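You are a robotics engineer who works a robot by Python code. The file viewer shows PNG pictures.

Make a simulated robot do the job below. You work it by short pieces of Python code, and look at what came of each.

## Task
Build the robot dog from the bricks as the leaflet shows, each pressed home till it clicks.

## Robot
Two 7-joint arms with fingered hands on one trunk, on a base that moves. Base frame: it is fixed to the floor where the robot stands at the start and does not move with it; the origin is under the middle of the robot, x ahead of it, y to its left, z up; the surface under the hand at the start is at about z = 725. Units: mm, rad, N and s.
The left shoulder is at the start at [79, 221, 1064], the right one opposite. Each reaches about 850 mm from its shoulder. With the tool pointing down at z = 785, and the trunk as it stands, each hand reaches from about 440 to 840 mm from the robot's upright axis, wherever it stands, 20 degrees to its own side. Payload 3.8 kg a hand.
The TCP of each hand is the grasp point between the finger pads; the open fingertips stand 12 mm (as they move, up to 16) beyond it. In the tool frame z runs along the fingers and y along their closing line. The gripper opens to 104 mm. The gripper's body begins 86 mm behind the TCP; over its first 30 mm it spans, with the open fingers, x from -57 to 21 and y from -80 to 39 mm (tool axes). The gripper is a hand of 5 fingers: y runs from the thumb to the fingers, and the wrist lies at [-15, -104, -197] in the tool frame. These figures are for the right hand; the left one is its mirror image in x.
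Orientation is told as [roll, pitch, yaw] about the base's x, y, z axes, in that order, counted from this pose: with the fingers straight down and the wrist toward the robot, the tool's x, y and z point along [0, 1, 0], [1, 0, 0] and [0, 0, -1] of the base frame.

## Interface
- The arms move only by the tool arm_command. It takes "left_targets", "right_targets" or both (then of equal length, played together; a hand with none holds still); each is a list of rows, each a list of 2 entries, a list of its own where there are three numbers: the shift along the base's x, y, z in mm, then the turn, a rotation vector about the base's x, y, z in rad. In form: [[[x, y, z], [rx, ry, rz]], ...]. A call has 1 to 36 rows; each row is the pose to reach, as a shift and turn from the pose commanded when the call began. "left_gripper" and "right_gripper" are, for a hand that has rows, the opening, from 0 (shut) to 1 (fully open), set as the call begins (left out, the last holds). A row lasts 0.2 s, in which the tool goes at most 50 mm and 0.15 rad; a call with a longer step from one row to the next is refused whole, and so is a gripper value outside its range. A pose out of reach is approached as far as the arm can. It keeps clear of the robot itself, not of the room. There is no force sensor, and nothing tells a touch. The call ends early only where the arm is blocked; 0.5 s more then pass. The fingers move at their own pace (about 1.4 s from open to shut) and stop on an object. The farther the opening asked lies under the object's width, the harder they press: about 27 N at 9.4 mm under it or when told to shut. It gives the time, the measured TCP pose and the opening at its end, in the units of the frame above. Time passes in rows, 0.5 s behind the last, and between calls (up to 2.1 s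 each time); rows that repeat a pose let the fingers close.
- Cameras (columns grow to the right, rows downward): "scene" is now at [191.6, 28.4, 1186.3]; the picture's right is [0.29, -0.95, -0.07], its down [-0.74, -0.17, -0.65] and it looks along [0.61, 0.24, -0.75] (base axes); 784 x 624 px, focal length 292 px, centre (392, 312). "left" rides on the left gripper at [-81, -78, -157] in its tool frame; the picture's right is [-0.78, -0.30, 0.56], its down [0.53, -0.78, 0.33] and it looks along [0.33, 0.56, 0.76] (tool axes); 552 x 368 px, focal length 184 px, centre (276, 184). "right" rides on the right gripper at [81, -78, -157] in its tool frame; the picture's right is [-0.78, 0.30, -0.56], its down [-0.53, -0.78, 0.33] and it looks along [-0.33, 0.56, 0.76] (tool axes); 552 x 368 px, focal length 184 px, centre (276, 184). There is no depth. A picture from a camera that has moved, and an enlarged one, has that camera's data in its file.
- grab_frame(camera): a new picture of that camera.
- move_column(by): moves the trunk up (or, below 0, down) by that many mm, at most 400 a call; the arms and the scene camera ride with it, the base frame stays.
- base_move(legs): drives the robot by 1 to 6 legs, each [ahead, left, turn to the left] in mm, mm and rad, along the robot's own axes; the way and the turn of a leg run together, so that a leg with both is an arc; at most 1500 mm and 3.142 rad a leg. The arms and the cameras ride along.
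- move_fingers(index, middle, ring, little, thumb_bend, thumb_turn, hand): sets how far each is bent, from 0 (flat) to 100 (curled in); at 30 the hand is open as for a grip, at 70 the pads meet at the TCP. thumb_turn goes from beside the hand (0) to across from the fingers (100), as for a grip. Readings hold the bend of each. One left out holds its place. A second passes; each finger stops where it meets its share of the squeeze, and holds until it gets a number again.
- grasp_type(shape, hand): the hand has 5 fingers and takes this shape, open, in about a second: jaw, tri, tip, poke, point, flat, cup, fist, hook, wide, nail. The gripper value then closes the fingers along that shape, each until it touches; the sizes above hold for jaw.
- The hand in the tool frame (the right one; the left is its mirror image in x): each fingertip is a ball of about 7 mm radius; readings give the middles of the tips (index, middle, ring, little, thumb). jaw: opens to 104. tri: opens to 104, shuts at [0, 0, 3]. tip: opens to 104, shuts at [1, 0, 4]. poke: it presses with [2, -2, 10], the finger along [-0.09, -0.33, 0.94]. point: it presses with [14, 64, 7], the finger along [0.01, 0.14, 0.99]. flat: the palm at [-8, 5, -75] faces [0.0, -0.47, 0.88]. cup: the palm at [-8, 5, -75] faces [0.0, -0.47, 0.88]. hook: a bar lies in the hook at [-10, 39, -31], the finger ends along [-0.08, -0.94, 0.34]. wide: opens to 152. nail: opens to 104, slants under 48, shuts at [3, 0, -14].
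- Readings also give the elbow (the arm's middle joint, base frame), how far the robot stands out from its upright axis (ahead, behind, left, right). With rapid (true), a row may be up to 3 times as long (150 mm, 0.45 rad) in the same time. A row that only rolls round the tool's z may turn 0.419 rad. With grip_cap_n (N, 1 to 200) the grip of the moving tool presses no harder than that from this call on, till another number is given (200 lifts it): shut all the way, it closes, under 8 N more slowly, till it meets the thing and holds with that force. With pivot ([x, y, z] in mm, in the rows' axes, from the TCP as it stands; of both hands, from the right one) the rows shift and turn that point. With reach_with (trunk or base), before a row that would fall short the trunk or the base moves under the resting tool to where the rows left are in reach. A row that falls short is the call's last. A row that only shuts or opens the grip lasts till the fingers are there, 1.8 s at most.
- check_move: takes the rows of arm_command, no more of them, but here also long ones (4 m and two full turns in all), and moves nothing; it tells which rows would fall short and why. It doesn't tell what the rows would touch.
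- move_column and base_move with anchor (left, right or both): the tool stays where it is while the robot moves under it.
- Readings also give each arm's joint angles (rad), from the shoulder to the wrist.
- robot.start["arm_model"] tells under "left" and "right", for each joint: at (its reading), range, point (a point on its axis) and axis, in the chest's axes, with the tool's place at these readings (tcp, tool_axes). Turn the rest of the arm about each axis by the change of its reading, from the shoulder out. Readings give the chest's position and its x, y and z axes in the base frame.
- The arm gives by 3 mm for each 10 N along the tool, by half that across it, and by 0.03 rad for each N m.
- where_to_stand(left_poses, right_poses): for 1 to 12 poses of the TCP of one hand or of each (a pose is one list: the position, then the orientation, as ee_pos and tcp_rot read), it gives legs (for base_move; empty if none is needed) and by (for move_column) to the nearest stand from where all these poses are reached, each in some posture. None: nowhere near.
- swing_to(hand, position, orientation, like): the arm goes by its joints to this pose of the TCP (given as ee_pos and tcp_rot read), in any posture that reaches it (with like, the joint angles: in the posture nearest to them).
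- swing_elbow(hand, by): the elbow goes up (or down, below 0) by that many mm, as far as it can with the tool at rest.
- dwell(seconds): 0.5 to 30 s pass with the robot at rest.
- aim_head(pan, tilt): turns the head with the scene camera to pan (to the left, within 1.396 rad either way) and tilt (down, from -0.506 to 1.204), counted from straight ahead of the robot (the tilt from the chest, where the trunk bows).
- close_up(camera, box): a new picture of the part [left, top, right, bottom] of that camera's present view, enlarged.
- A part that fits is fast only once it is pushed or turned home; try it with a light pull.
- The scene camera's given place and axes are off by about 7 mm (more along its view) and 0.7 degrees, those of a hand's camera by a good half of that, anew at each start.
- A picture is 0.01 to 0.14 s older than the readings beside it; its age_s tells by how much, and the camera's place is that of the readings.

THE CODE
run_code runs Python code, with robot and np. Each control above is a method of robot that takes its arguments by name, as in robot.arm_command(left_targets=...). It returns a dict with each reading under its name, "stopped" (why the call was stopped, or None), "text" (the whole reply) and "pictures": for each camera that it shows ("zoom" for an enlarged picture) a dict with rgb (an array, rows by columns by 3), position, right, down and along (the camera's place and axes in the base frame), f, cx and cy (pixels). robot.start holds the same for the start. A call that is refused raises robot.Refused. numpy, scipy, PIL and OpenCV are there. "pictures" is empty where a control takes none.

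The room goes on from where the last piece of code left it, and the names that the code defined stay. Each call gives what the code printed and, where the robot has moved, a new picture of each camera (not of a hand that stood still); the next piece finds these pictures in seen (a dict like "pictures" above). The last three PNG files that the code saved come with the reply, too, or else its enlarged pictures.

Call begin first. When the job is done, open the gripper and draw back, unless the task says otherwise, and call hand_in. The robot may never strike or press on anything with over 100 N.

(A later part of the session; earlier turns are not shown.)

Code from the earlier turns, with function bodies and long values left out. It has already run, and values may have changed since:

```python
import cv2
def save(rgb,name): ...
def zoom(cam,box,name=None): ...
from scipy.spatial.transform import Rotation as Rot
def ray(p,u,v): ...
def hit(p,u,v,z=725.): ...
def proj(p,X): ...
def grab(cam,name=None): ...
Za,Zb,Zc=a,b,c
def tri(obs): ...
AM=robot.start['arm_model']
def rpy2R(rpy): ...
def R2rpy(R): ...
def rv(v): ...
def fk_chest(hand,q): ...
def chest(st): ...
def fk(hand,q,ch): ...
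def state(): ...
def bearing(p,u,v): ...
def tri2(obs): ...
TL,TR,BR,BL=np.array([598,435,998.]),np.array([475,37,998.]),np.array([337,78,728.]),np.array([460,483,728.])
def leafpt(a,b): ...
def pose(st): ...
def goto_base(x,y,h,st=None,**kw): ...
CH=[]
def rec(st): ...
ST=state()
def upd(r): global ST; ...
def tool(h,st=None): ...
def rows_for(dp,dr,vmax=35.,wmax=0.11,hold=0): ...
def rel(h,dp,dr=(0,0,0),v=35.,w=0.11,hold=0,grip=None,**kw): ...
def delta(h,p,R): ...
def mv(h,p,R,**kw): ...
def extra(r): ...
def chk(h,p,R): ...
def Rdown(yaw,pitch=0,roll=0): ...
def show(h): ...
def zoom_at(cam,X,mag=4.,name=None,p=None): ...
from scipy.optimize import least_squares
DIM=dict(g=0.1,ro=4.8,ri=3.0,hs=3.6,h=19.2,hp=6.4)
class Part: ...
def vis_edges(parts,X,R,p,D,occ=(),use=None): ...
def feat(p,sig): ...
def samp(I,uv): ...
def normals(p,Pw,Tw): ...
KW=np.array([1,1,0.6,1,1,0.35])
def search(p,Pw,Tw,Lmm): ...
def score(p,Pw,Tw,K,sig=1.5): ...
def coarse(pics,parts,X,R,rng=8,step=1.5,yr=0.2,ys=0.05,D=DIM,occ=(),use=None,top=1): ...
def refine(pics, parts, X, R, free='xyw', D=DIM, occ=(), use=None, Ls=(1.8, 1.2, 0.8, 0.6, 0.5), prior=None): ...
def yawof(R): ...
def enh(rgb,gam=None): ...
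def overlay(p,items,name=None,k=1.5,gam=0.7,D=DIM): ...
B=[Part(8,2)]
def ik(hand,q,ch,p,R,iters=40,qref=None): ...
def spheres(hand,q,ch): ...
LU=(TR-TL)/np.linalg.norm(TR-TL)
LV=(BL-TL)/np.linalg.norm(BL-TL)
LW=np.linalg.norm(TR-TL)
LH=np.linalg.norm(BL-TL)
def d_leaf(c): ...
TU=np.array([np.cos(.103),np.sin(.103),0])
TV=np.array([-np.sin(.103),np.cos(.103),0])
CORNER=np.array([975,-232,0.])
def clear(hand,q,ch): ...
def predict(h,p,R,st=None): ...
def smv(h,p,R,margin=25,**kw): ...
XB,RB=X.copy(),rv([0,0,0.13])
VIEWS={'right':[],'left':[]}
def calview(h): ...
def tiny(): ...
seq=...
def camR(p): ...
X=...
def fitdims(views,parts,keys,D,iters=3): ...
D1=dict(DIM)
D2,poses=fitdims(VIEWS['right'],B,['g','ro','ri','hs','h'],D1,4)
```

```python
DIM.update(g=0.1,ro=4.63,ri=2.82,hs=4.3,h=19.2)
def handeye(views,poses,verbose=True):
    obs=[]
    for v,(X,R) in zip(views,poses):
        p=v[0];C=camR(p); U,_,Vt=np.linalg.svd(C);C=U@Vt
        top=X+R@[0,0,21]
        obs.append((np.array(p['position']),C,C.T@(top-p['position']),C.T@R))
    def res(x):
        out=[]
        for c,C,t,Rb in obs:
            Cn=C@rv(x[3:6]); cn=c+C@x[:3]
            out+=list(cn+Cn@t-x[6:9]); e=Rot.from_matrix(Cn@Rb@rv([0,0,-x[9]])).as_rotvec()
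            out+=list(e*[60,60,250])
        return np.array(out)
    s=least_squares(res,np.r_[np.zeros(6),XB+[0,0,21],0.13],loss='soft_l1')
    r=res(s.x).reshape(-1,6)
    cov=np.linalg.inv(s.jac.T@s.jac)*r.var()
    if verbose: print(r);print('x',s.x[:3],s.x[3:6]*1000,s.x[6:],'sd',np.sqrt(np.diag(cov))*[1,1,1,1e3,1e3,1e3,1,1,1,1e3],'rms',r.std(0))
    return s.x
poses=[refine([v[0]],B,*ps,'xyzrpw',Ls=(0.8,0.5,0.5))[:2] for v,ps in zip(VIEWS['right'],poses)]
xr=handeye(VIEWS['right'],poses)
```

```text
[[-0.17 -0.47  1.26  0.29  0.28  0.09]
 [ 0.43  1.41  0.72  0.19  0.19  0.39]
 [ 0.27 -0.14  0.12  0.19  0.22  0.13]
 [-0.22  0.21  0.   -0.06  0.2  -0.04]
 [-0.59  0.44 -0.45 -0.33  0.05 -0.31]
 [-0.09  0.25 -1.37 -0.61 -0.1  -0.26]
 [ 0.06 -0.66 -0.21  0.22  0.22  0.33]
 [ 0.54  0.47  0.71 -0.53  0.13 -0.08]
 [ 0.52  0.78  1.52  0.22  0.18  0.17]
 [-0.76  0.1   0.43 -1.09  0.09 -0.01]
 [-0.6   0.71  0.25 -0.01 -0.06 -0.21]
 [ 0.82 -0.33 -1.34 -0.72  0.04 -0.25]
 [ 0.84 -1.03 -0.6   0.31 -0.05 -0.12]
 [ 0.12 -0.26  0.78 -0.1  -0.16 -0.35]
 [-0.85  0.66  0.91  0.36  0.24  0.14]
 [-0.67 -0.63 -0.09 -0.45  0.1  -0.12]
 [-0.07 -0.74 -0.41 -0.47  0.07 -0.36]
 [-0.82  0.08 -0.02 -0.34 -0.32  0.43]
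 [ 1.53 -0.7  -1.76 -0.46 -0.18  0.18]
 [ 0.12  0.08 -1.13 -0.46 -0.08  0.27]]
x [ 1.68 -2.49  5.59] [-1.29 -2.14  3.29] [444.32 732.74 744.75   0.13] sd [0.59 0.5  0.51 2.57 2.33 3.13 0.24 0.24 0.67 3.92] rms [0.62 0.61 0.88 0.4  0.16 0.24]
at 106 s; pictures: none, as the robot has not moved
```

```python
CAL={'right':xr[:6].copy(),'left':np.zeros(6),'scene':np.zeros(6)}
def fixcam(p,cam):
    if p.get('fixed'): return p
    C=camR(p); U,_,Vt=np.linalg.svd(C);C=U@Vt; x=CAL[cam]
    q=dict(p); q['raw']=(np.array(p['position']),C)
    Cn=C@rv(x[3:6]); q['position']=np.array(p['position'])+C@x[:3]; q['right'],q['down'],q['along']=Cn.T; q['fixed']=True; q['cam']=cam
    return q
def grab(cam,name=None):
    p=fixcam(robot.grab_frame(camera=cam)['pictures'][cam],cam)
    if name: save(p['rgb'],name)
    return p
def zoom(cam,box,name=None):
    p=fixcam(robot.close_up(camera=cam,box=[int(b) for b in box])['pictures']['zoom'],cam)
    if name: save(p['rgb'],name)
    return p
ds=np.array([z['position']-(tp+tR@[81,-78,-157]) for z,X,R,(tp,tR) in VIEWS['right']]); print(ds.mean(0),ds.std(0))
ds=np.array([tR.T@(z['position']-tp) for z,X,R,(tp,tR) in VIEWS['right']]); print(ds.mean(0),ds.std(0))
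XB=xr[6:9]-[0,0,21]; RB=rv([0,0,xr[9]])
smv('right',[490,720,790],Rdown(0.8))
first=None; cum=np.zeros(3)
for d in [(0,0,0),(0,0,0),(1,0,0),(1,0,0),(1,0,0),(-1,0,0),(-1,0,0),(0,1,0),(0,1,0),(0,-1,0),(0,0,-1),(0,0,-1),(0,0,-5),(0,0,5),(0.4,0,0),(0.4,0,0)]:
    rel('right',d,hold=1); cum+=d
    z=zoom_at('right',XB+[0,0,15],2.2)
    X,R,info=refine([z],B,XB,RB,'xyzrpw',Ls=(2.5,1.8,1.2,.8,.5,.5))
    tp,tR=tool('right')
    # vision pose of a point fixed to the camera near the TCP
    C=camR(z); 
    if first is None: loc=C.T@(tp-z['position'])
    pc=z['position']+C@loc; pv=RB@(R.T@(pc-X))
    if first is None: first=(tp,pc,pv)
    print(cum,'read',tp-first[0],'cam',pc-first[1],'vis',pv-first[2],X,info['inl'])
tiny()
```

```text
[-0.06  1.7  -1.55] [0.92 0.74 1.28]
[  82.03  -77.13 -155.39] [0.96 1.22 1.23]
[0. 0. 0.] read [0. 0. 0.] cam [0. 0. 0.] vis [0. 0. 0.] [444.48 732.22 724.56] 0.84
[0. 0. 0.] read [0.  0.  0.1] cam [0.1 0.  0. ] vis [ 0.03 -0.02  0.09] [444.54 732.26 724.48] 0.84
[1. 0. 0.] read [0. 0. 0.] cam [ 0.1   0.02 -0.  ] vis [ 0.04 -0.05  0.09] [444.52 732.27 724.47] 0.85
[2. 0. 0.] read [2.5 1.1 1. ] cam [0.61 1.95 0.31] vis [-0.83 13.04  4.9 ] [443.17 737.52 723.3 ] 0.38
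[3. 0. 0.] read [ 1.9 -1.   0.4] cam [ 3.5  -1.14 -0.25] vis [ 2.65 -0.89  0.25] [445.25 732.14 724.15] 0.85
[2. 0. 0.] read [ 1.5 -1.4 -0.8] cam [ 1.97  0.39 -1.26] vis [ 1.59 -0.36 -0.13] [444.83 732.94 723.45] 0.85
[1. 0. 0.] read [1.  0.  0.1] cam [-0.41  0.02 -1.41] vis [ 0.71 -0.36 -0.47] [443.32 732.53 723.64] 0.84
[1. 1. 0.] read [1.4 1.6 0.5] cam [-0.11  0.6  -0.68] vis [0.75 0.45 0.05] [443.5  732.22 723.89] 0.84
[1. 2. 0.] read [1.1 0.6 0.7] cam [-1.96  0.19 -0.48] vis [-1.51 -2.99 -1.45] [443.59 729.21 724.78] 0.43
[1. 1. 0.] read [ 0.9  1.1 -0.1] cam [-0.77  1.32 -1.3 ] vis [ 0.35  0.91 -0.01] [443.2  732.82 723.41] 0.84
[ 1.  1. -1.] read [ 0.9  0.9 -0.1] cam [-0.69  1.18 -1.31] vis [ 0.41  0.69 -0.07] [443.21 732.88 723.47] 0.84
[ 1.  1. -2.] read [ 2.   1.6 -1.4] cam [ 0.53  1.75 -2.68] vis [ 0.68  0.46 -1.64] [444.28 733.41 723.54] 0.84
[ 1.  1. -7.] read [ 0.2 -0.7 -6.3] cam [-0.05  0.03 -7.32] vis [-0.02  0.45 -6.19] [444.56 732.   723.38] 0.85
[ 1.  1. -2.] read [ 1.   1.2 -1.5] cam [-0.72  1.75 -3.17] vis [ 0.02  0.57 -1.47] [443.82 733.46 722.82] 0.84
[ 1.4  1.  -2. ] read [ 1.1  1.1 -1.6] cam [-0.6   1.63 -3.26] vis [ 0.16  0.45 -1.54] [443.81 733.42 722.78] 0.84
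[ 1.8  1.  -2. ] read [ 2.9  0.7 -2.8] cam [ 0.51  1.44 -3.79] vis [ 1.32  0.43 -2.  ] [443.44 733.12 722.93] 0.84
at 115 s; pictures: scene, right, t.png
```

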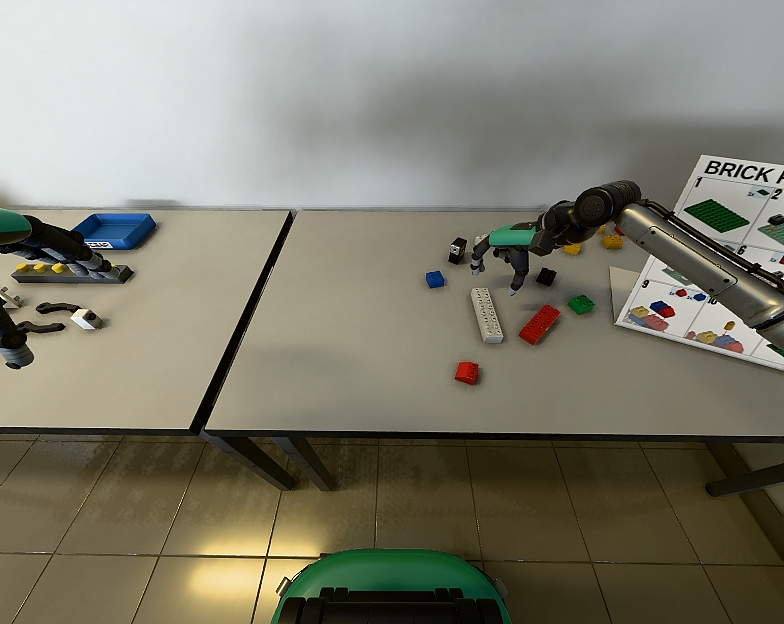

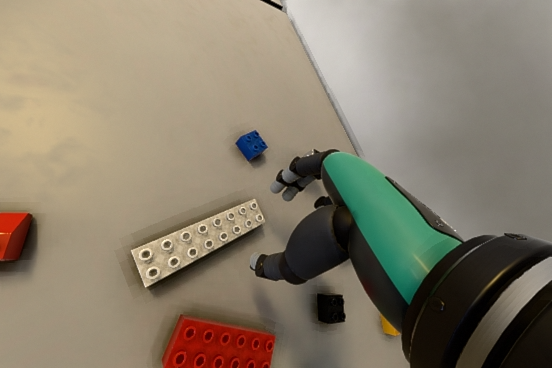

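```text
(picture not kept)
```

```python
smv('right',[330,720,900],Rdown(0.7)); show('right')
for R in [Rdown(-1.2,0,0),Rdown(-1.2,-0.5,0),Rdown(-1.2,0,-0.5),Rdown(-1.2,0,0.5)]:
    print(chk('left',[230,1150,900],R).split('\n')[0], predict('left',[230,1150,900],R)[1:])
smv('left',[230,1150,900],Rdown(-1.2,-0.5,0)); show('left')
pA=grab('left')
save(cv2.resize(pA['rgb'],None,fx=2,fy=2),'a.png')
```

```text
right [329.6, 718.9, 899.3] [-0.001, 0.007, 0.705] w 62.6 q [1.164, 1.281, -0.75, 2.293, 1.344, -1.223, 0.354] elb [75.7, 377.9, 1015.1]
every row is in reach (np.float64(1.587533423952391e-05), {'leaf': (676, 'fing'), 'back': (537, 'palm'), 'side': (1375, 'upper'), 'table': (186, 'elbow')})
every row is in reach (np.float64(1.5838206442333212e-05), {'leaf': (686, 'fing'), 'back': (545, 'palm'), 'side': (1375, 'upper'), 'table': (148, 'elbow')})
every row is in reach (np.float64(3.4510559722418205e-06), {'leaf': (675, 'fing'), 'back': (470, 'wrist'), 'side': (1375, 'upper'), 'table': (144, 'elbow')})
left hand would fall short: row 4, 5, 6, 7 (row 4: joint 4 at its end (1 is at the shoulder); short by 6.0 mm and 0.07 rad; another posture of the arm reaches the last pose; with reach_with the robot looks for a place from which the rows are in reach) (np.float64(1.1901854551429593e-05), {'leaf': (675, 'fing'), 'back': (549, 'palm'), 'side': (1375, 'upper'), 'table': (221, 'elbow')})
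left [230.5, 1151.1, 899.6] [0.003, -0.502, -1.208] w 103.6 q [0.291, 0.614, 0.459, 2.059, 1.831, -1.7, -0.866] elb [-81.7, 1264.3, 831.6]
at 120 s; pictures: scene, right, left, a.png
```

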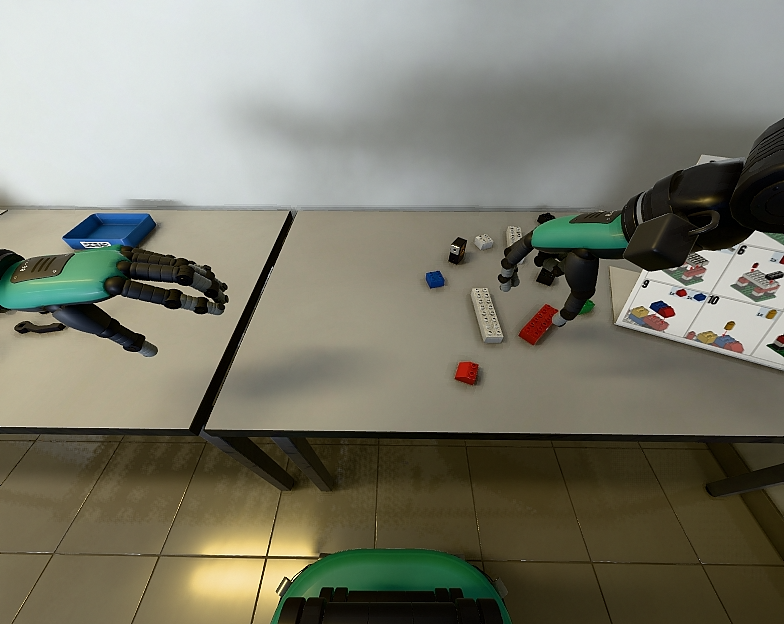

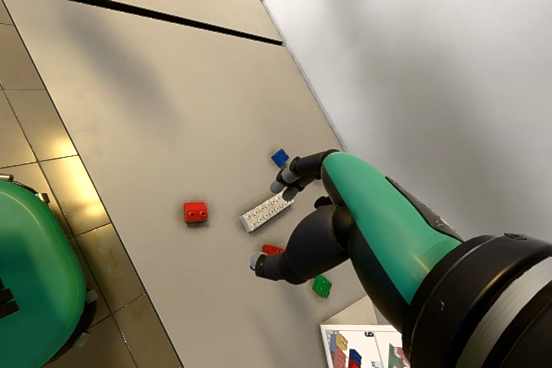

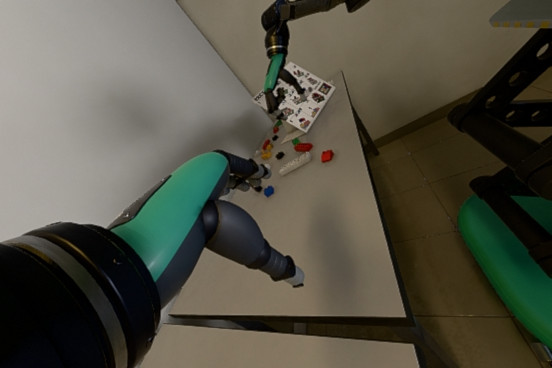

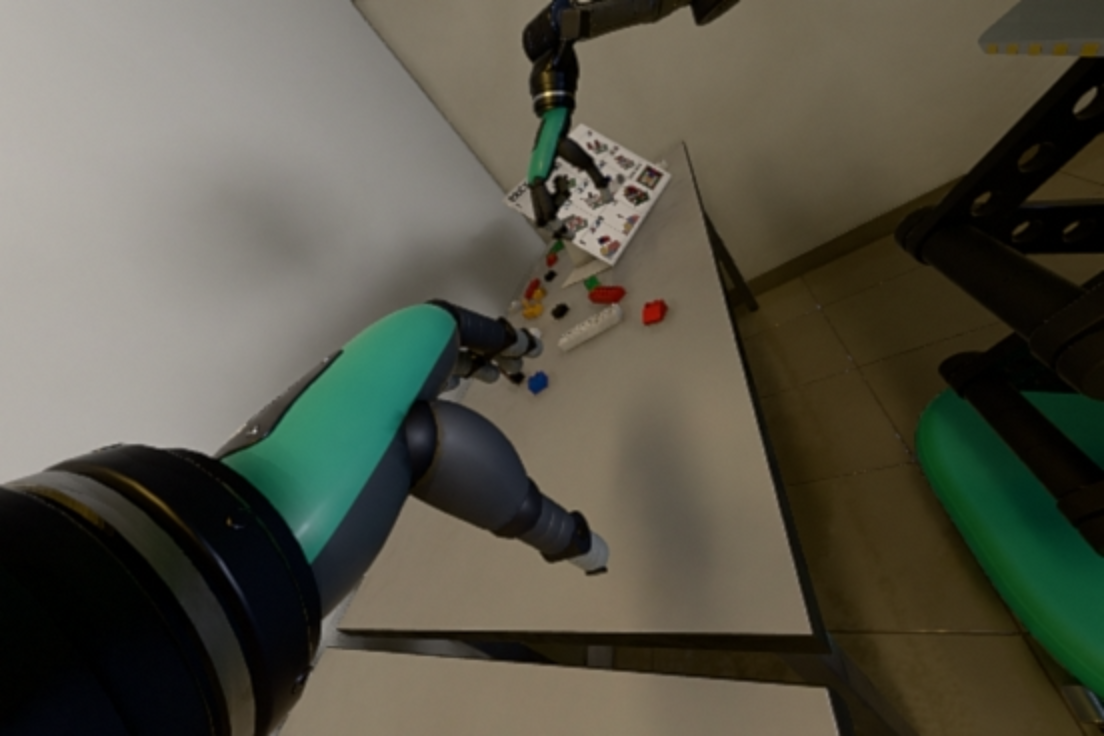

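```python
smv('left',[230,1150,1020],Rdown(-1.5,-0.7,0)); show('left')
pB=grab('left')
save(cv2.resize(enh(pB['rgb'],0.7),None,fx=2,fy=2),'a.png')
def torobot(X,st=None):
    x,y,h=pose(st or ST); return rv([0,0,-h])@(np.array(X)-[x,y,0])
for uv in [(448,118),(490,22),(469,185),(458,220)]:
    o,d=ray(pA,*uv); o=torobot(o); d=rv([0,0,-pose(ST)[2]])@d
    print(uv,[o+d*(y-o[1])/d[1] for y in (100,0,-100)])
```

```text
left [228.7, 1149.2, 1021.4] [0.001, -0.699, -1.492] w 103.6 q [0.681, 0.752, 0.283, 1.819, 2.229, -1.784, -0.785] elb [-9.8, 1296.0, 885.3]
(448, 118) [array([225.79, 100.  , 825.23]), array([200.36,   0.  , 760.32]), array([ 174.93, -100.  ,  695.41])]
(490, 22) [array([177.26, 100.  , 904.26]), array([133.97,   0.  , 868.44]), array([  90.68, -100.  ,  832.62])]
(469, 185) [array([226.43, 100.  , 696.75]), array([201.24,   0.  , 584.55]), array([ 176.04, -100.  ,  472.36])]
(458, 220) [array([254.5 , 100.  , 617.42]), array([239.64,   0.  , 476.03]), array([ 224.78, -100.  ,  334.64])]
at 121 s; pictures: scene, left, a.png
```

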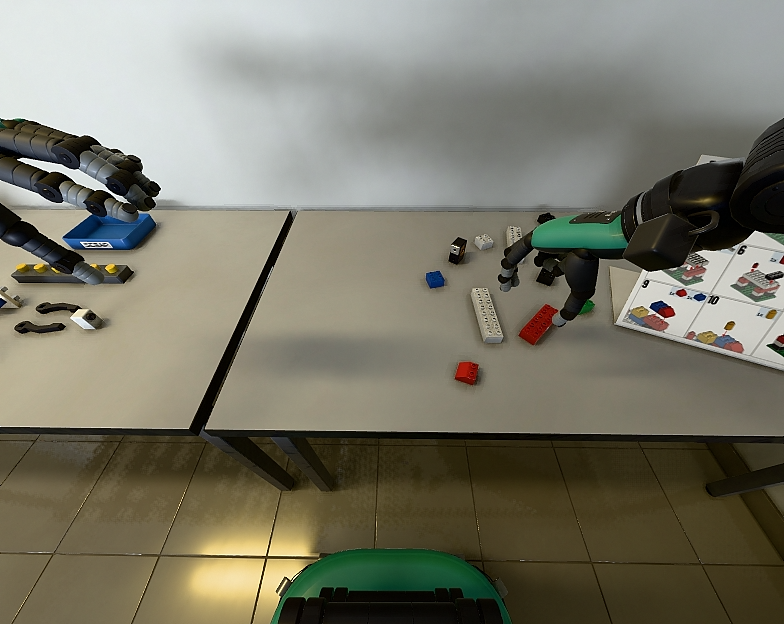

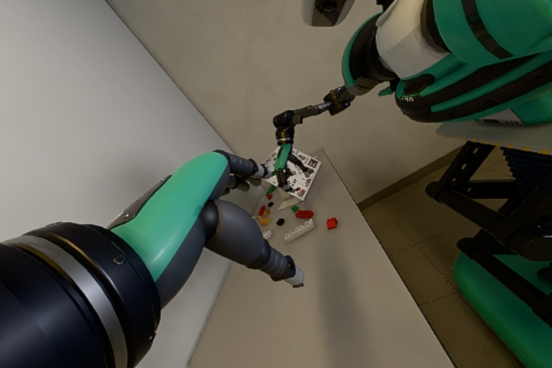

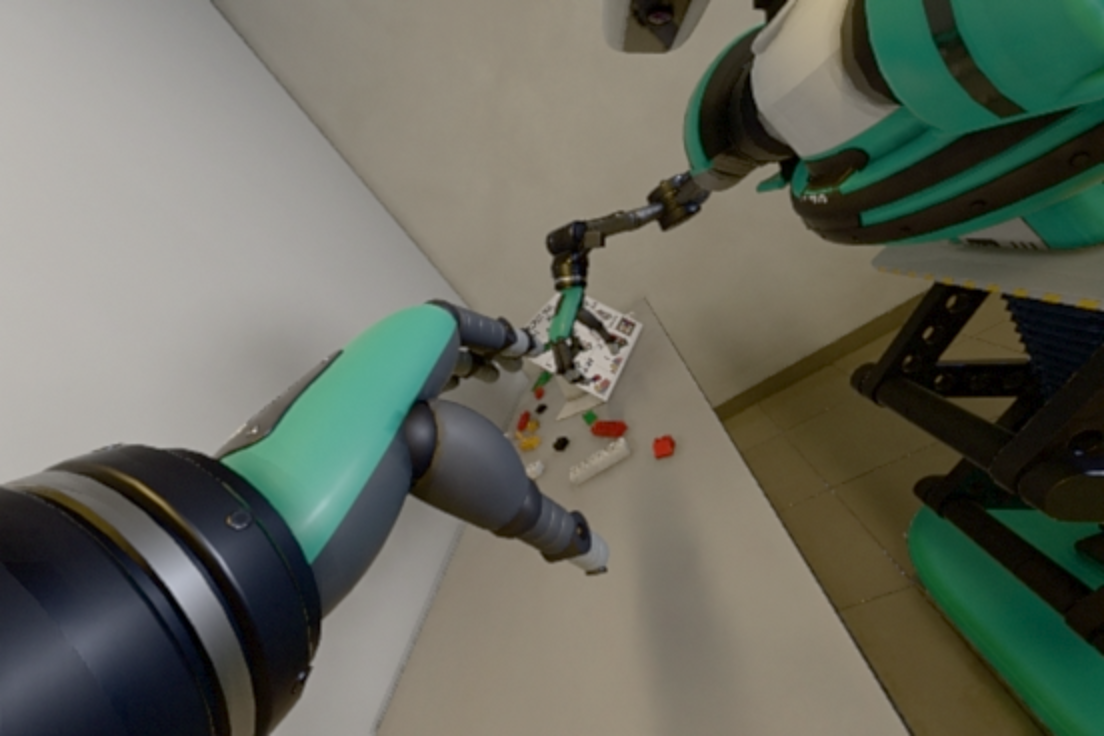

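```python
for a,b in [((448,118),(426,190)),((490,22),(436,131)),((469,185),(457,245))]:
    X,res=tri([(pA,*a),(pB,*b)]); print(torobot(X),res)
CHa=np.array(sorted(CH+[(921,60,0.5)][:0]))
def chest_at(x,y,h,z):
    cx=np.interp(z,CHa[:,0],CHa[:,1])+3; pt=np.interp(z,CHa[:,0],CHa[:,2]); Rz=rv([0,0,h])
    return Rz@[cx,0,z]+[x,y,0], Rz@rv([0,pt,0])
p=grab('scene')
OBJ={}
init=dict(slope=(467,368),w28a=(486,312),blue22=(435,277),w22a=(484,240),w28b=(515,243),blkL=(546,273),grn=(581,301),red26a=(540,320),blkA=(546,218),y24=(573,241),y22=(611,240),yr=(600,229),w22b=(604,216),red26b=(636,227))
for k,uv in init.items(): print(k,hit(p,*uv,745))
z1=zoom('scene',[520,195,670,275],'a.png')
```

```text
[ 154.82 -166.7   654.27] [3.8 3.8]
[  52.69 -184.16  802.74] [1.5 1.5]
[ 165.56 -134.16  438.19] [3.6 3.6]
slope [315.05 776.62 745.  ]
w28a [448.62 731.31 745.  ]
blue22 [542.2  834.17 745.  ]
w22a [697.75 711.47 745.  ]
w28b [693.29 634.8  745.  ]
blkL [583.64 584.01 745.  ]
grn [501.24 532.71 745.  ]
red26a [439.08 628.53 745.  ]
blkA [823.46 529.01 745.  ]
y24 [718.44 486.44 745.  ]
y22 [733.72 388.49 745.  ]
yr [782.96 398.52 745.  ]
w22b [852.41 363.93 745.  ]
red26b [803.72 298.67 745.  ]
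at 121 s; pictures: a.png
```

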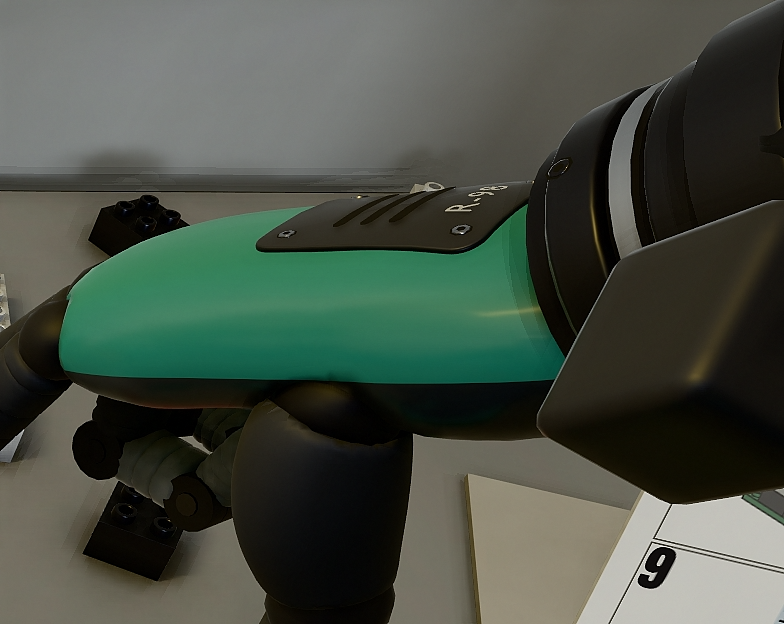

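```python
smv('left',[200,1200,900],Rdown(-0.3)); 
smv('right',[260,880,860],Rdown(1.0)); show('right')
upd(robot.aim_head(pan=-0.45,tilt=0.5))
P0=grab('scene')
SHP=dict(slope=Part(2,2,'slope'),w28a=Part(8,2),w28b=Part(8,2),blue22=Part(2,2),w22a=Part(2,2),w22b=Part(2,2),w22c=Part(2,2),w22d=Part(2,2),blkL=Part(2,2),blkA=Part(2,2),blkB=Part(2,2),blkR=Part(2,2),grn=Part(2,2),
 red26a=Part(6,2),red26b=Part(6,2),y24=Part(4,2),y22=Part(2,2),yr=Part(1,1,'round'),rr=Part(1,1,'round'),red24=Part(4,2),blk24=Part(4,2),blue23=Part(3,2),plate=Part(10,6,'plate'))
def findbrick(pics,name,X0,rng=14,step=2,yaw=None,yr=None,show_=False):
    q=SHP[name]
    if yaw is None:
        yaw=0.; yr={'slope':np.pi,'round':0}.get(q.kind,np.pi/4 if q.nx==q.ny else np.pi/2)
    X,R=coarse(pics,[q],np.array([X0[0],X0[1],X0[2] if len(X0)>2 else 724.]),rv([0,0,yaw]),rng=rng,step=step,yr=yr,ys=min(0.1,0.3/q.nx))
    X,R=coarse(pics,[q],X,R,rng=3,step=1,yr=0.06 if q.kind!='round' else 0,ys=0.03)
    X,R,info=refine(pics,[q],X,R,'xyw' if q.kind!='round' else 'xy')
    return X,R,info
ims=[]
for k,uv in init.items():
    X0=hit(p,*uv,745)
    z=zoom_at('scene',X0,6,p=P0)
    X,R,info=findbrick([z],k,X0[:2]); OBJ[k]=(X,yawof(R)); print(k,X,round(yawof(R),2),info)
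    im=overlay(z,[([SHP[k]],X,R)],k=1); u,v=proj(z,X+[0,0,10])[0].astype(int)
    ims.append(cv2.getRectSubPix(im,(240,200),(float(u),float(v))))
def mosaic(ims,nc,name):
    ims=list(ims)+[np.zeros_like(ims[0])]*((-len(ims))%nc)
    save(np.vstack([np.hstack(ims[i:i+nc]) for i in range(0,len(ims),nc)]),name)
mosaic(ims,5,'a.png')
```

```text
mv err [ 2.6 -0.7 -2.5] [-0. -0.  0.] []
right [257.4, 880.7, 862.5] [0.002, 0.001, 0.996] w 62.6 q [1.222, 0.775, -1.004, 2.33, 1.042, -1.365, 0.485] elb [165.0, 478.7, 947.1]
slope [314.97 776.68 724.  ] 1.3 {'n': 295, 'inl': 0.66, 'rms': 0.13}
w28a [437.31 728.13 724.  ] 0.12 {'n': 1142, 'inl': 0.34, 'rms': 0.16}
blue22 [545.38 825.93 724.  ] -0.23 {'n': 358, 'inl': 0.09, 'rms': 0.14}
w22a [708.85 698.06 724.  ] 0.25 {'n': 357, 'inl': 0.15, 'rms': 0.15}
w28b [701.74 636.69 724.  ] 1.25 {'n': 1053, 'inl': 0.11, 'rms': 0.16}
blkL [577.01 581.26 724.  ] -0.26 {'n': 357, 'inl': 0.16, 'rms': 0.15}
grn [502.77 520.2  724.  ] -0.62 {'n': 348, 'inl': 0.14, 'rms': 0.15}
red26a [439.55 626.55 724.  ] -0.69 {'n': 883, 'inl': 0.58, 'rms': 0.13}
blkA [833.1 523.4 724. ] 0.51 {'n': 344, 'inl': 0.55, 'rms': 0.14}
y24 [724.57 481.23 724.  ] -0.41 {'n': 604, 'inl': 0.55, 'rms': 0.15}
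y22 [740.72 379.56 724.  ] 0.08 {'n': 346, 'inl': 0.59, 'rms': 0.15}
yr [799.84 388.42 724.  ] 0.0 {'n': 158, 'inl': 0.48, 'rms': 0.13}
w22b [864.6  357.25 724.  ] -0.33 {'n': 347, 'inl': 0.54, 'rms': 0.16}
red26b [813.34 290.49 724.  ] -1.42 {'n': 844, 'inl': 0.46, 'rms': 0.15}
at 128 s; pictures: scene, right, left, a.png
```

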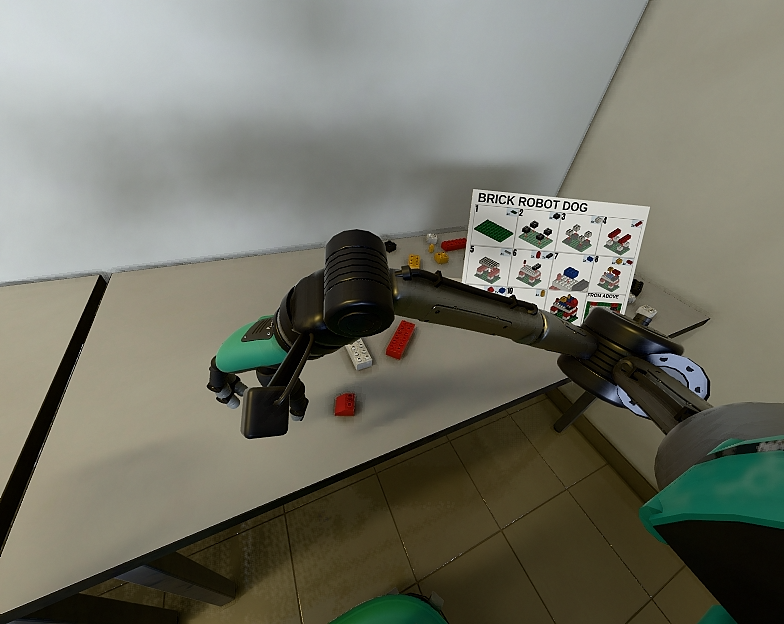

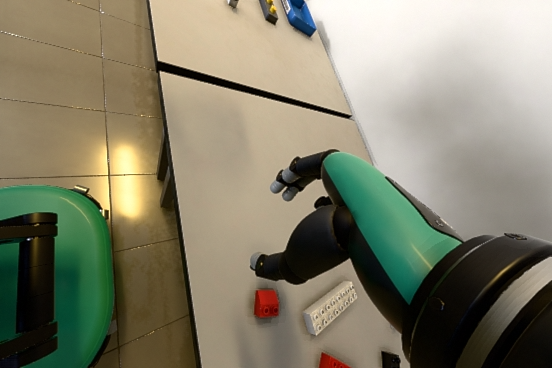

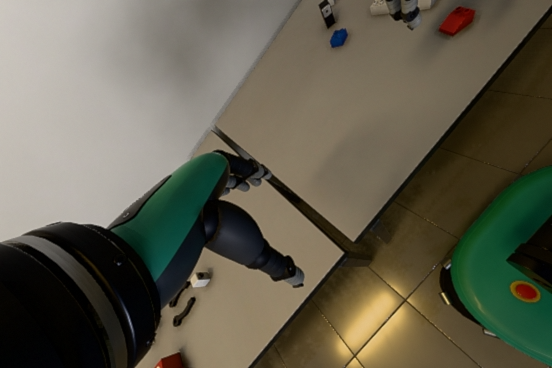

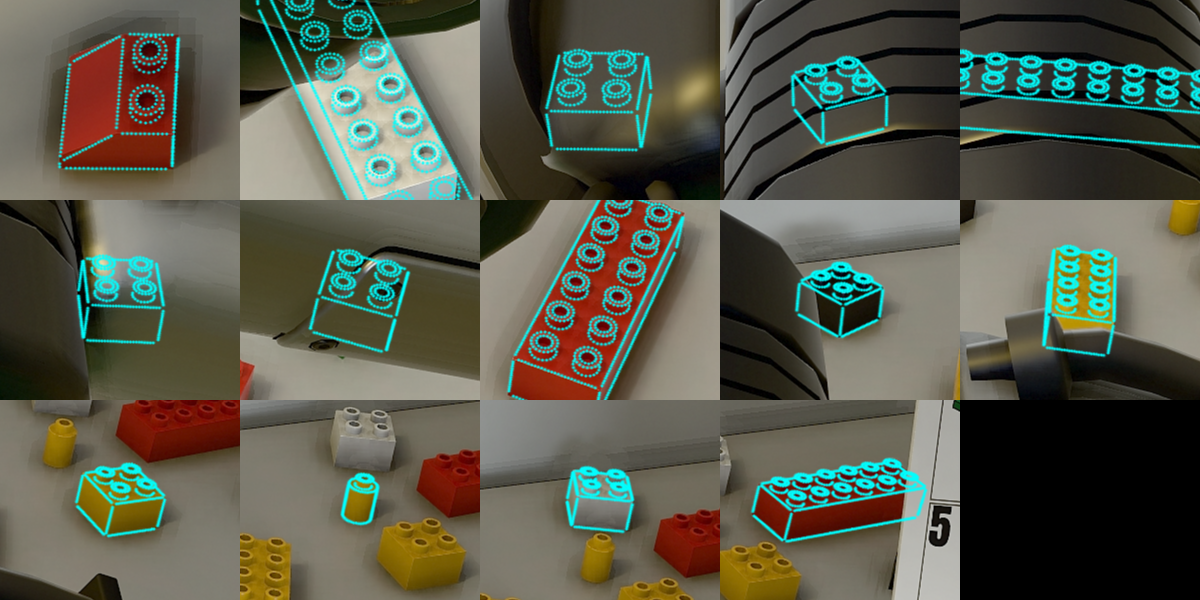

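```python
for k,pp,xy in [('blue22',Za,(547,844)),('w22a',Za,(703,721)),('w28b',Za,(702,641)),('blkL',Za,(584,593)),('grn',Za,(502,539)),
  ('red24',Zb,(792,130)),('rr',Zb,(857,-174)),('blue23',Zb,(644,-140)),('blkR',Zb,(557,-125)),('blk24',Zb,(477,-151)),('w22c',Zb,(445,-74)),('w22d',Zb,(381,-73)),('plate',Zb,(817,-54)),('blkB',Zc,(719,293))]:
    X,R,info=findbrick([pp],k,xy,rng=8); OBJ[k]=(X,yawof(R)); print(k,X,round(yawof(R),2),info)
OBJ['blkB']=(OBJ['blkB'][0]+[15,-5,0],OBJ['blkB'][1])
import time
def base_ok(x,y,h):
    c=np.array([x,y,0]); u=(c-np.array([320,-275,0]))@TU; ph=h-0.103
    m1=-u-(170*np.cos(ph)+175*abs(np.sin(ph)))
    m2=(c-CORNER)@TV-345
    return min(m1,m2)
def plan_stand(hand,p,Rs,N=2500,seed=0,lift=60,top=4):
    rs=np.random.RandomState(seed); out=[]; sg=1 if hand=='left' else -1
    def ev(x,y,h,z,R,q0):
        if base_ok(x,y,h)<40: return None
        ch=chest_at(x,y,h,z); sh=ch[0]+ch[1]@[40,221*sg,0]; w=p+R@[15*sg,-104,-197]
        d=np.linalg.norm(w-sh)
        if d>600 or d<300: return None
        q,e=ik(hand,q0,ch,p,R,iters=25)
        if e>2e-3: return None
        rg=np.array(AM[hand]['range']); jm=np.minimum(q-rg[:,0],rg[:,1]-q).min()
        c=clear(hand,q,ch); m=min(v[0] for v in c.values()); m=min(m,d_leaf(ch[0]+[0,0,-100])-210)
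        return min(m,70)+min(jm,0.3)*100+min(600-d,40)*0.5-abs(h-0.103)*10,(x,y,h,z),R,q,c,round(d)
    for i in range(N):
        h=0.103+rs.uniform(-0.9,0.6); y=p[1]+rs.uniform(-500,700); ph=h-0.103
        u=-(170*np.cos(ph)+175*abs(np.sin(ph)))-41-rs.exponential(40); x=320+(u-(y+275)*TU[1])/TU[0]
        q0=np.array([1.2,0.9,-0.9,1.5,1.1,-1.1,0.1])+rs.randn(7)*[.3,.4,.4,.2,.4,.3,.3]
        if hand=='left': q0=q0*LSIGN
        r=ev(x,y,h,rs.uniform(1072,1250),Rs[rs.randint(len(Rs))],q0)
        if r: out.append(r)
    out.sort(key=lambda a:-a[0])
    for o in out[:top]: print(hand,round(o[0]),np.array(o[1]),'rpy',R2rpy(o[2]),'q',o[3],o[4],o[5])
    return out[:top]
# mirror test for left joints
qr=np.array([1.2,0.9,-0.9,1.5,1.1,-1.1,0.1]); pr=fk_chest('right',qr)
import itertools
for sgs in itertools.product([1,-1],repeat=3):
    LS=np.array([1,1,sgs[0],1,sgs[1],1,sgs[2]]); pl=fk_chest('left',qr*LS)
    print(sgs,pl[0]*[1,-1,1]-pr[0])
```

```text
blue22 [545.55 842.32 724.  ] 0.37 {'n': 358, 'inl': 0.58, 'rms': 0.15}
w22a [701.93 720.35 724.  ] 0.49 {'n': 354, 'inl': 0.6, 'rms': 0.14}
w28b [701.58 641.96 724.  ] -0.1 {'n': 1125, 'inl': 0.49, 'rms': 0.14}
blkL [582.67 590.79 724.  ] -0.47 {'n': 358, 'inl': 0.72, 'rms': 0.12}
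grn [501.15 539.02 724.  ] 0.48 {'n': 364, 'inl': 0.67, 'rms': 0.15}
red24 [790.46 127.82 724.  ] -1.31 {'n': 619, 'inl': 0.46, 'rms': 0.15}
rr [ 856.65 -174.87  724.  ] 0.0 {'n': 159, 'inl': 0.27, 'rms': 0.14}
blue23 [ 640.51 -141.04  724.  ] -0.1 {'n': 501, 'inl': 0.56, 'rms': 0.15}
blkR [ 557.88 -127.34  724.  ] -0.21 {'n': 368, 'inl': 0.62, 'rms': 0.14}
blk24 [ 477.45 -153.71  724.  ] -1.04 {'n': 627, 'inl': 0.65, 'rms': 0.14}
w22c [445.34 -74.23 724.  ] -0.33 {'n': 367, 'inl': 0.7, 'rms': 0.14}
w22d [379.25 -73.86 724.  ] 0.14 {'n': 370, 'inl': 0.66, 'rms': 0.13}
plate [817.09 -53.73 724.  ] 1.46 {'n': 3214, 'inl': 0.27, 'rms': 0.16}
blkB [714.11 292.3  724.  ] -0.73 {'n': 370, 'inl': 0.09, 'rms': 0.16}
(1, 1, 1) [-0.11 -0.01  0.01]
(1, 1, -1) [ 0.92 -7.56 -0.82]
(1, -1, 1) [ -47.13 -172.57  333.81]
(1, -1, -1) [ -53.08 -170.8   338.32]
(-1, 1, 1) [-367.36 -407.77  473.87]
(-1, 1, -1) [-363.85 -412.25  468.73]
(-1, -1, 1) [-625.79 -578.17  255.72]
(-1, -1, -1) [-631.65 -574.19  252.77]
at 128 s; pictures: none, as the robot has not moved
```

```python
LSIGN=np.ones(7)
def grasp_yaws(k):
    X,y=OBJ[k]; q=SHP[k]
    if q.kind=='round': return list(np.arange(-2.2,2.21,0.3))
    c=[y+np.pi/2+n*(np.pi/2 if (q.nx==q.ny and q.kind=='box') else np.pi) for n in range(-5,5)]
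    return [a for a in c if -2.3<a<2.3]
t0=time.time(); PL={}
for k in ['plate','blkB','y22','red26b']:
    for h in ['right','left']:
        print(k,h); PL[k,h]=plan_stand(h,OBJ[k][0]+[0,0,15],[Rdown(a) for a in grasp_yaws(k)],N=1500,top=2)
print(time.time()-t0)
```

```text
plate right
right 110 [  12.7   177.94    0.43 1106.15] rpy [ 0.    0.   -0.11] q [ 0.93  0.88 -0.57  0.99  0.71 -0.94  0.51] {'leaf': (118, 'elbow'), 'back': (77, 'fing'), 'side': (95, 'elbow'), 'table': (122, 'cam')} 574
right 110 [  20.89  211.54    0.34 1090.98] rpy [ 0.    0.   -0.11] q [ 0.98  0.77 -0.44  0.98  0.63 -1.    0.37] {'leaf': (90, 'elbow'), 'back': (77, 'fing'), 'side': (120, 'elbow'), 'table': (118, 'elbow')} 576
plate left
blkB right
right 37 [   7.07  297.96    0.33 1095.8 ] rpy [0.   0.   0.85] q [ 1.19  0.69 -0.99  1.13  1.24 -0.89 -0.25] {'leaf': (-11, 'elbow'), 'back': (124, 'palm'), 'side': (247, 'elbow'), 'table': (122, 'cam')} 555
right 35 [  25.21  254.71    0.26 1112.83] rpy [0.   0.   0.85] q [ 1.16  0.46 -0.96  1.02  1.1  -0.9  -0.23] {'leaf': (-8, 'elbow'), 'back': (124, 'palm'), 'side': (239, 'elbow'), 'table': (122, 'cam')} 571
blkB left
left 29 [ -42.24  427.05   -0.78 1113.16] rpy [ 0.    0.   -0.73] q [ 1.12  0.97 -1.06  1.12  1.16 -0.74  0.19] {'leaf': (-12, 'fore'), 'back': (125, 'palm'), 'side': (491, 'fing'), 'table': (122, 'cam')} 558
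left 25 [  28.73  166.6    -0.07 1088.07] rpy [ 0.    0.   -0.73] q [ 1.51  0.61 -1.52  1.07  1.59 -0.73 -0.27] {'leaf': (-22, 'fore'), 'back': (125, 'palm'), 'side': (491, 'fing'), 'table': (122, 'cam')} 563
y22 right
right 26 [ -22.17  468.54    0.28 1097.6 ] rpy [0.   0.   0.08] q [ 1.41  0.69 -1.41  1.09  0.89 -0.87  0.81] {'leaf': (-22, 'fore'), 'back': (107, 'fing'), 'side': (414, 'elbow'), 'table': (122, 'cam')} 561
right 21 [ -55.74  559.57    0.47 1085.19] rpy [0.   0.   0.08] q [ 1.31  1.14 -1.29  1.18  1.09 -0.77  0.61] {'leaf': (-25, 'fore'), 'back': (107, 'fing'), 'side': (469, 'elbow'), 'table': (122, 'cam')} 548
y22 left
left 29 [  -1.    188.95   -0.29 1132.62] rpy [0.   0.   0.08] q [ 1.03  0.81 -0.98  1.15  0.69 -0.91  0.77] {'leaf': (-17, 'fore'), 'back': (107, 'fing'), 'side': (519, 'cam'), 'table': (122, 'cam')} 553
left 28 [ -35.26  150.35   -0.29 1082.47] rpy [0.   0.   0.08] q [ 1.22  0.91 -1.03  1.13  0.86 -0.93  0.65] {'leaf': (-18, 'fore'), 'back': (107, 'fing'), 'side': (519, 'cam'), 'table': (122, 'cam')} 556
red26b right
right 20 [ -27.94  257.99    0.65 1103.12] rpy [0.   0.   0.15] q [ 1.36  0.83 -1.32  0.84  1.   -0.8   0.7 ] {'leaf': (-9, 'elbow'), 'back': (44, 'palm'), 'side': (321, 'elbow'), 'table': (122, 'cam')} 591
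right 14 [ -18.83  387.32    0.43 1075.16] rpy [0.   0.   0.15] q [ 1.22  0.71 -0.77  0.89  0.79 -0.95  0.35] {'leaf': (-20, 'elbow'), 'back': (44, 'palm'), 'side': (366, 'elbow'), 'table': (122, 'cam')} 585
red26b left
left 21 [ -19.25  242.37   -0.78 1093.03] rpy [0.   0.   0.15] q [ 1.04  1.24 -1.02  1.2   0.84 -0.96  1.09] {'leaf': (-20, 'fore'), 'back': (44, 'fing'), 'side': (416, 'cam'), 'table': (122, 'cam')} 545
left 19 [ -11.01  114.74   -0.75 1124.91] rpy [0.   0.   0.15] q [ 1.18  1.38 -1.47  1.11  1.09 -0.65  1.  ] {'leaf': (-22, 'fore'), 'back': (44, 'fing'), 'side': (416, 'cam'), 'table': (122, 'cam')} 558
5.635251998901367
at 128 s; pictures: none, as the robot has not moved
```

```python
from scipy.optimize import minimize
def base_ok(x,y,h):
    c=np.array([x,y,0]); Rz=rv([0,0,h])
    cs=np.array([[175,190,0],[175,-190,0],[-270,190,0],[-270,-190,0]])@Rz.T+c
    m1=-((cs-np.array([320,-275,0]))@TU).max()
    cb=np.array([[300,200,0],[300,-200,0],[200,305,0],[200,-305,0],[-200,305,0],[-200,-305,0],[-325,200,0],[-325,-200,0]])@Rz.T+c
    m2=((cb-CORNER)@TV).min()
    return min(m1,m2)
def allclear(hand,q,ch):
    S=spheres(hand,q,ch); C=np.array([s[0] for s in S]); r=np.array([s[1] for s in S]); arm=np.array([s[2] not in('fing','palm','hand') for s in S]); fg=np.array([s[2] in('fing','palm') for s in S])
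    d=C-TL; dl=np.linalg.norm(d-np.outer(np.clip(d@LU,0,LW),LU)-np.outer(np.clip(d@LV,0,LH),LV),axis=1)-r
    u=(C-np.array([320,-275,0]))@TU
    return np.concatenate([dl,-(C-CORNER)@TU-r+25*fg,(C-CORNER)@TV-r+25*fg,(np.hypot(np.maximum(0,-u),np.maximum(0,C[:,2]-750))-r)[arm]])
def opt_stand(hand,p,yaw,rollmax=0.0,tries=6,seed=0,hr=(-1.6,1.8),fixbase=None,zr=(1072,1370),cap=80):
    rs=np.random.RandomState(seed); rg=np.array(AM[hand]['range']); best=[]; sg=1 if hand=='left' else -1
    def unpack(v): return v[0]*300,v[1]*300,v[2],v[3]*300,v[4:11],v[11],v[12]*100
    def eq(v):
        x,y,h,z,q,ro,m=unpack(v); pc,Rc,_,_=fk(hand,q,chest_at(x,y,h,z))
        return np.r_[(pc-p)/200,Rot.from_matrix(Rc@Rdown(yaw,0,ro).T).as_rotvec()]
    def ine(v):
        x,y,h,z,q,ro,m=unpack(v); ch=chest_at(x,y,h,z)
        return np.r_[allclear(hand,q,ch)-m,base_ok(x,y,h)-40,d_leaf(ch[0]+[0,0,-100])-200-m]/100
    for t in range(tries):
        h=np.clip(0.1-sg*rs.uniform(0,1.4),*hr); q0=np.array([0.8,1.1,-0.9,1.2,1.1,-1.1,0.1])+rs.randn(7)*.3
        v0=np.r_[0,(p[1]+rs.uniform(-300,400))/300,h,rs.uniform(zr[0],min(zr[1],1250))/300,np.clip(q0,rg[:,0]+.2,rg[:,1]-.2),0,0]
        bd=[(-2,1),(-0.1,4),hr,(zr[0]/300,zr[1]/300)]+[(a+.2,b-.2) for a,b in rg]+[(-rollmax,rollmax),(-1,cap/100)]; bd[7]=(0.8,2.3)
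        if fixbase is not None:
            for i,f in enumerate(np.array(fixbase)/[300,300,1,300][:len(fixbase)]): bd[i]=(f-1e-6,f+1e-6); v0[i]=f
        s=minimize(lambda v:-v[12]+0.03*abs(v[2]-0.1)**2+0.3*v[11]**2-0.05*v[7],v0,constraints=[dict(type='eq',fun=eq),dict(type='ineq',fun=ine)],bounds=bd,method='SLSQP',options=dict(maxiter=80,ftol=1e-4))
        if np.abs(eq(s.x)).max()<0.01 and ine(s.x).min()>-0.02: best.append((s.fun,unpack(s.x)))
    best.sort(key=lambda a:a[0])
    return best[0][1] if best else None
t0=time.time()
for k in ['blkB','y22','red26b','w22b','blkA','red24']:
    for h in ['right','left']:
        for yw in grasp_yaws(k):
            o=opt_stand(h,OBJ[k][0]+[0,0,15],yw,tries=3)
            if o and o[6]>15: print(k,h,'yaw %.2f'%yw,np.array(o[:4]),o[4],round(o[6]))
print(time.time()-t0)
```

```text
blkB right yaw -2.30 [  -0.83  207.96    1.41 1093.28] [-0.88  1.95 -0.32  0.81  2.66 -1.51  2.71] 41
blkB right yaw -0.73 [  22.07   86.05    1.49 1080.61] [ 1.21  1.83 -1.51  1.66  1.1  -1.39  2.23] 38
blkB right yaw 0.85 [  -9.67  126.05    1.23 1084.63] [ 0.74  1.86 -1.22  1.6   1.71 -0.27  0.21] 63
blkB left yaw -2.30 [  31.67  276.83   -1.47 1123.56] [ 1.79  2.   -2.37  0.82  2.66 -1.45 -2.34] 20
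blkB left yaw -0.73 [  12.9   163.85   -1.27 1075.55] [-0.95  2.12 -1.31  1.56  1.95  1.32  0.95] 42
blkB left yaw 0.85 [  38.63  192.58   -1.46 1161.43] [ 0.13  1.99 -1.58  1.74  1.02 -0.47  2.8 ] 64
y22 right yaw -1.49 [ -59.32  573.1     0.68 1072.  ] [ 1.57  0.17  1.61  0.82 -2.02 -1.2   1.34] 52
y22 right yaw 0.08 [  56.06   40.21    1.67 1105.02] [ 1.31  1.9  -1.74  1.66  0.88 -0.95  1.79] 39
y22 right yaw 1.65 [  51.     45.36    1.65 1179.52] [-0.95  1.44  0.25  0.97 -0.18  0.63  1.59] 80
y22 left yaw -1.49 [ -36.98  336.57   -0.94 1072.  ] [ 0.17  1.45 -0.15  0.94  2.27 -1.13 -1.42] 58
y22 left yaw 1.65 [  -4.25  150.53   -1.11 1072.  ] [-0.11  2.05 -1.04  1.3   2.11 -0.93  2.16] 56
red26b right yaw 0.15 [ -11.3   148.75    1.24 1072.65] [-0.1   1.95 -0.57  1.38  1.39 -0.41  1.33] 69
red26b left yaw 0.15 [   4.15  251.89   -1.28 1181.17] [-0.84  1.92 -0.62  1.25  0.47 -0.14  2.8 ] 69
w22b right yaw -0.33 [ -38.79  321.82    1.08 1073.61] [-0.94  2.    0.22  0.85  1.73 -0.65  1.25] 15
blkA right yaw 0.51 [ -22.84  370.52    1.36 1072.11] [ 0.43  1.82 -1.09  1.12  2.32 -0.31 -0.02] 22
blkA left yaw -1.06 [ -10.28  613.92   -1.43 1072.  ] [-0.66  1.09  1.08  0.82  1.8  -1.03 -0.95] 19
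blkA left yaw 0.51 [ -38.58  300.23   -0.65 1072.  ] [ 1.33  1.13 -1.2   0.8   0.93 -0.97  1.02] 29
red24 right yaw 0.26 [  -0.08  137.55    0.51 1072.  ] [ 1.33  0.92 -1.19  1.22  0.93 -0.91  0.65] 80
red24 left yaw 0.26 [   6.15   53.64   -1.19 1072.  ] [-0.52  2.37 -1.06  1.65  2.25  0.19  1.31] 80
197.20291090011597
at 128 s; pictures: none, as the robot has not moved
```

```python
def moved_chest(st,x,y,h):
    x0,y0,h0=pose(st); c,C=chest(st); Rz=rv([0,0,h-h0])
    return Rz@(c-[x0,y0,0])+[x,y,0],Rz@C
def clear2(hand,q,ch):
    best={}
    for c,r,tag in spheres(hand,q,ch):
        u=(c-np.array([320,-275,0]))@TU
        ds=dict(leaf=d_leaf(c)-r,back=-(c-CORNER)@TU-r,side=(c-CORNER)@TV-r,table=np.hypot(max(0,-u),max(0,c[2]-755))-r,aisle=c[0]+680-r if c[1]>700 else 999)
        for k,v in ds.items():
            if k not in best or v<best[k][0]: best[k]=(round(float(v)),tag)
    return best
def path_clear(wps):
    cur=pose(ST); worst={}
    for w in wps:
        w=np.array(w,float)
        for t in np.linspace(0,1,12):
            b=cur+(w-cur)*t; ch=moved_chest(ST,*b); cs={'base':(round(base_ok(*b)),'')}
            for h in('left','right'):
                for k,v in clear2(h,ST[h+'_joint angles'],ch).items(): cs[h[0]+k]=v
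            for k,v in cs.items():
                if k not in worst or v[0]<worst[k][0]: worst[k]=v
        cur=w
    return dict(sorted(worst.items(),key=lambda a:a[1][0])[:4])
def drive(wps,margin=25):
    # each waypoint: translate first, then turn
    cur=pose(ST); full=[]
    for w in wps:
        full+=[(w[0],w[1],cur[2]),tuple(w)]; cur=np.array(w)
    w=path_clear(full)
    if min(v[0] for v in w.values())<margin: raise Exception(f'drive clearance {w}')
    for x,y,h in wps:
        x0,y0,h0=pose(ST); d=rv([0,0,-h0])@[x-x0,y-y0,0]; legs=[]
        if np.linalg.norm(d)>8: legs.append([float(d[0]),float(d[1]),0.])
        if abs(h-h0)>0.015: legs.append([0.,0.,float(h-h0)])
        if legs:
            r=upd(robot.base_move(legs=legs))
            if r['stopped']: raise Exception('base stopped '+r['text'])
    print('base',pose(ST),w)
def swing(h,q):
    p,R,_,_=fk(h,q,chest(ST))
    return upd(robot.swing_to(hand=h,position=p.tolist(),orientation=R2rpy(R).tolist(),like=[float(a) for a in q]))
def swing_clear(h,q):
    q0=np.array(ST[h+'_joint angles']); worst={}
    for t in np.linspace(0,1,15):
        for k,v in clear2(h,q0+(np.array(q)-q0)*t,chest(ST)).items():
            if k not in worst or v[0]<worst[k][0]: worst[k]=v
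    return worst
upd(state())
for q in [[0,0.3,0,2.35,0,0,0],[-0.2,0.3,0,2.35,0.5,-0.5,0]]:
    p_,R_,pts,_=fk('left',q,chest(ST)); print(torobot(p_),[torobot(a) for a in pts[[3,5]]],R2rpy(R_),swing_clear('left',q))
for k in ['plate','rr','blue23','blkR','blk24','w22c','w22d','red24']:
    for yw in (grasp_yaws(k) if k!='rr' else [0.,0.4]):
        if -0.8<yw<1.4:
            o=opt_stand('right',OBJ[k][0]+[0,0,15],yw,tries=1,fixbase=(0,140,0.3,1072))
            print(k,round(yw,2),o and (o[4],round(o[6])))
```

```text
[536.5  192.55 987.98] [array([ 36.18, 307.07, 783.86]), array([331.32, 245.13, 916.16])] [ 1.18 -1.26 -1.13] {'leaf': (609, 'cam'), 'back': (430, 'fing'), 'side': (1311, 'cam'), 'table': (116, 'fing'), 'aisle': (470, 'elbow')}
[490.1  157.12 796.79] [array([-18.23, 307.06, 797.15]), array([297.3 , 245.12, 868.21])] [-0.28 -0.72  0.01] {'leaf': (585, 'fing'), 'back': (477, 'fing'), 'side': (1307, 'cam'), 'table': (7, 'fing'), 'aisle': (423, 'elbow')}
plate -0.11 (array([ 1.56,  0.78, -1.51,  0.89,  1.09, -0.83,  0.72]), 77)
rr 0.0 None
rr 0.4 None
blkR -0.21 (array([ 1.08,  1.66, -1.28,  2.16,  0.67, -0.95,  1.41]), -76)
blkR 1.36 (array([ 1.35,  1.56, -1.46,  1.64,  2.21, -0.94, -1.31]), -68)
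blk24 0.53 (array([ 0.37,  2.15, -0.97,  2.21, -1.1 , -0.03,  2.8 ]), -51)
w22c -0.33 None
w22c 1.24 (array([ 0.3 ,  2.03, -0.76,  2.19,  2.66, -0.36, -1.47]), -60)
w22d 0.14 None
red24 0.26 (array([ 1.42,  0.51, -1.18,  0.91,  0.9 , -0.91,  0.49]), 59)
at 128 s; pictures: scene
```

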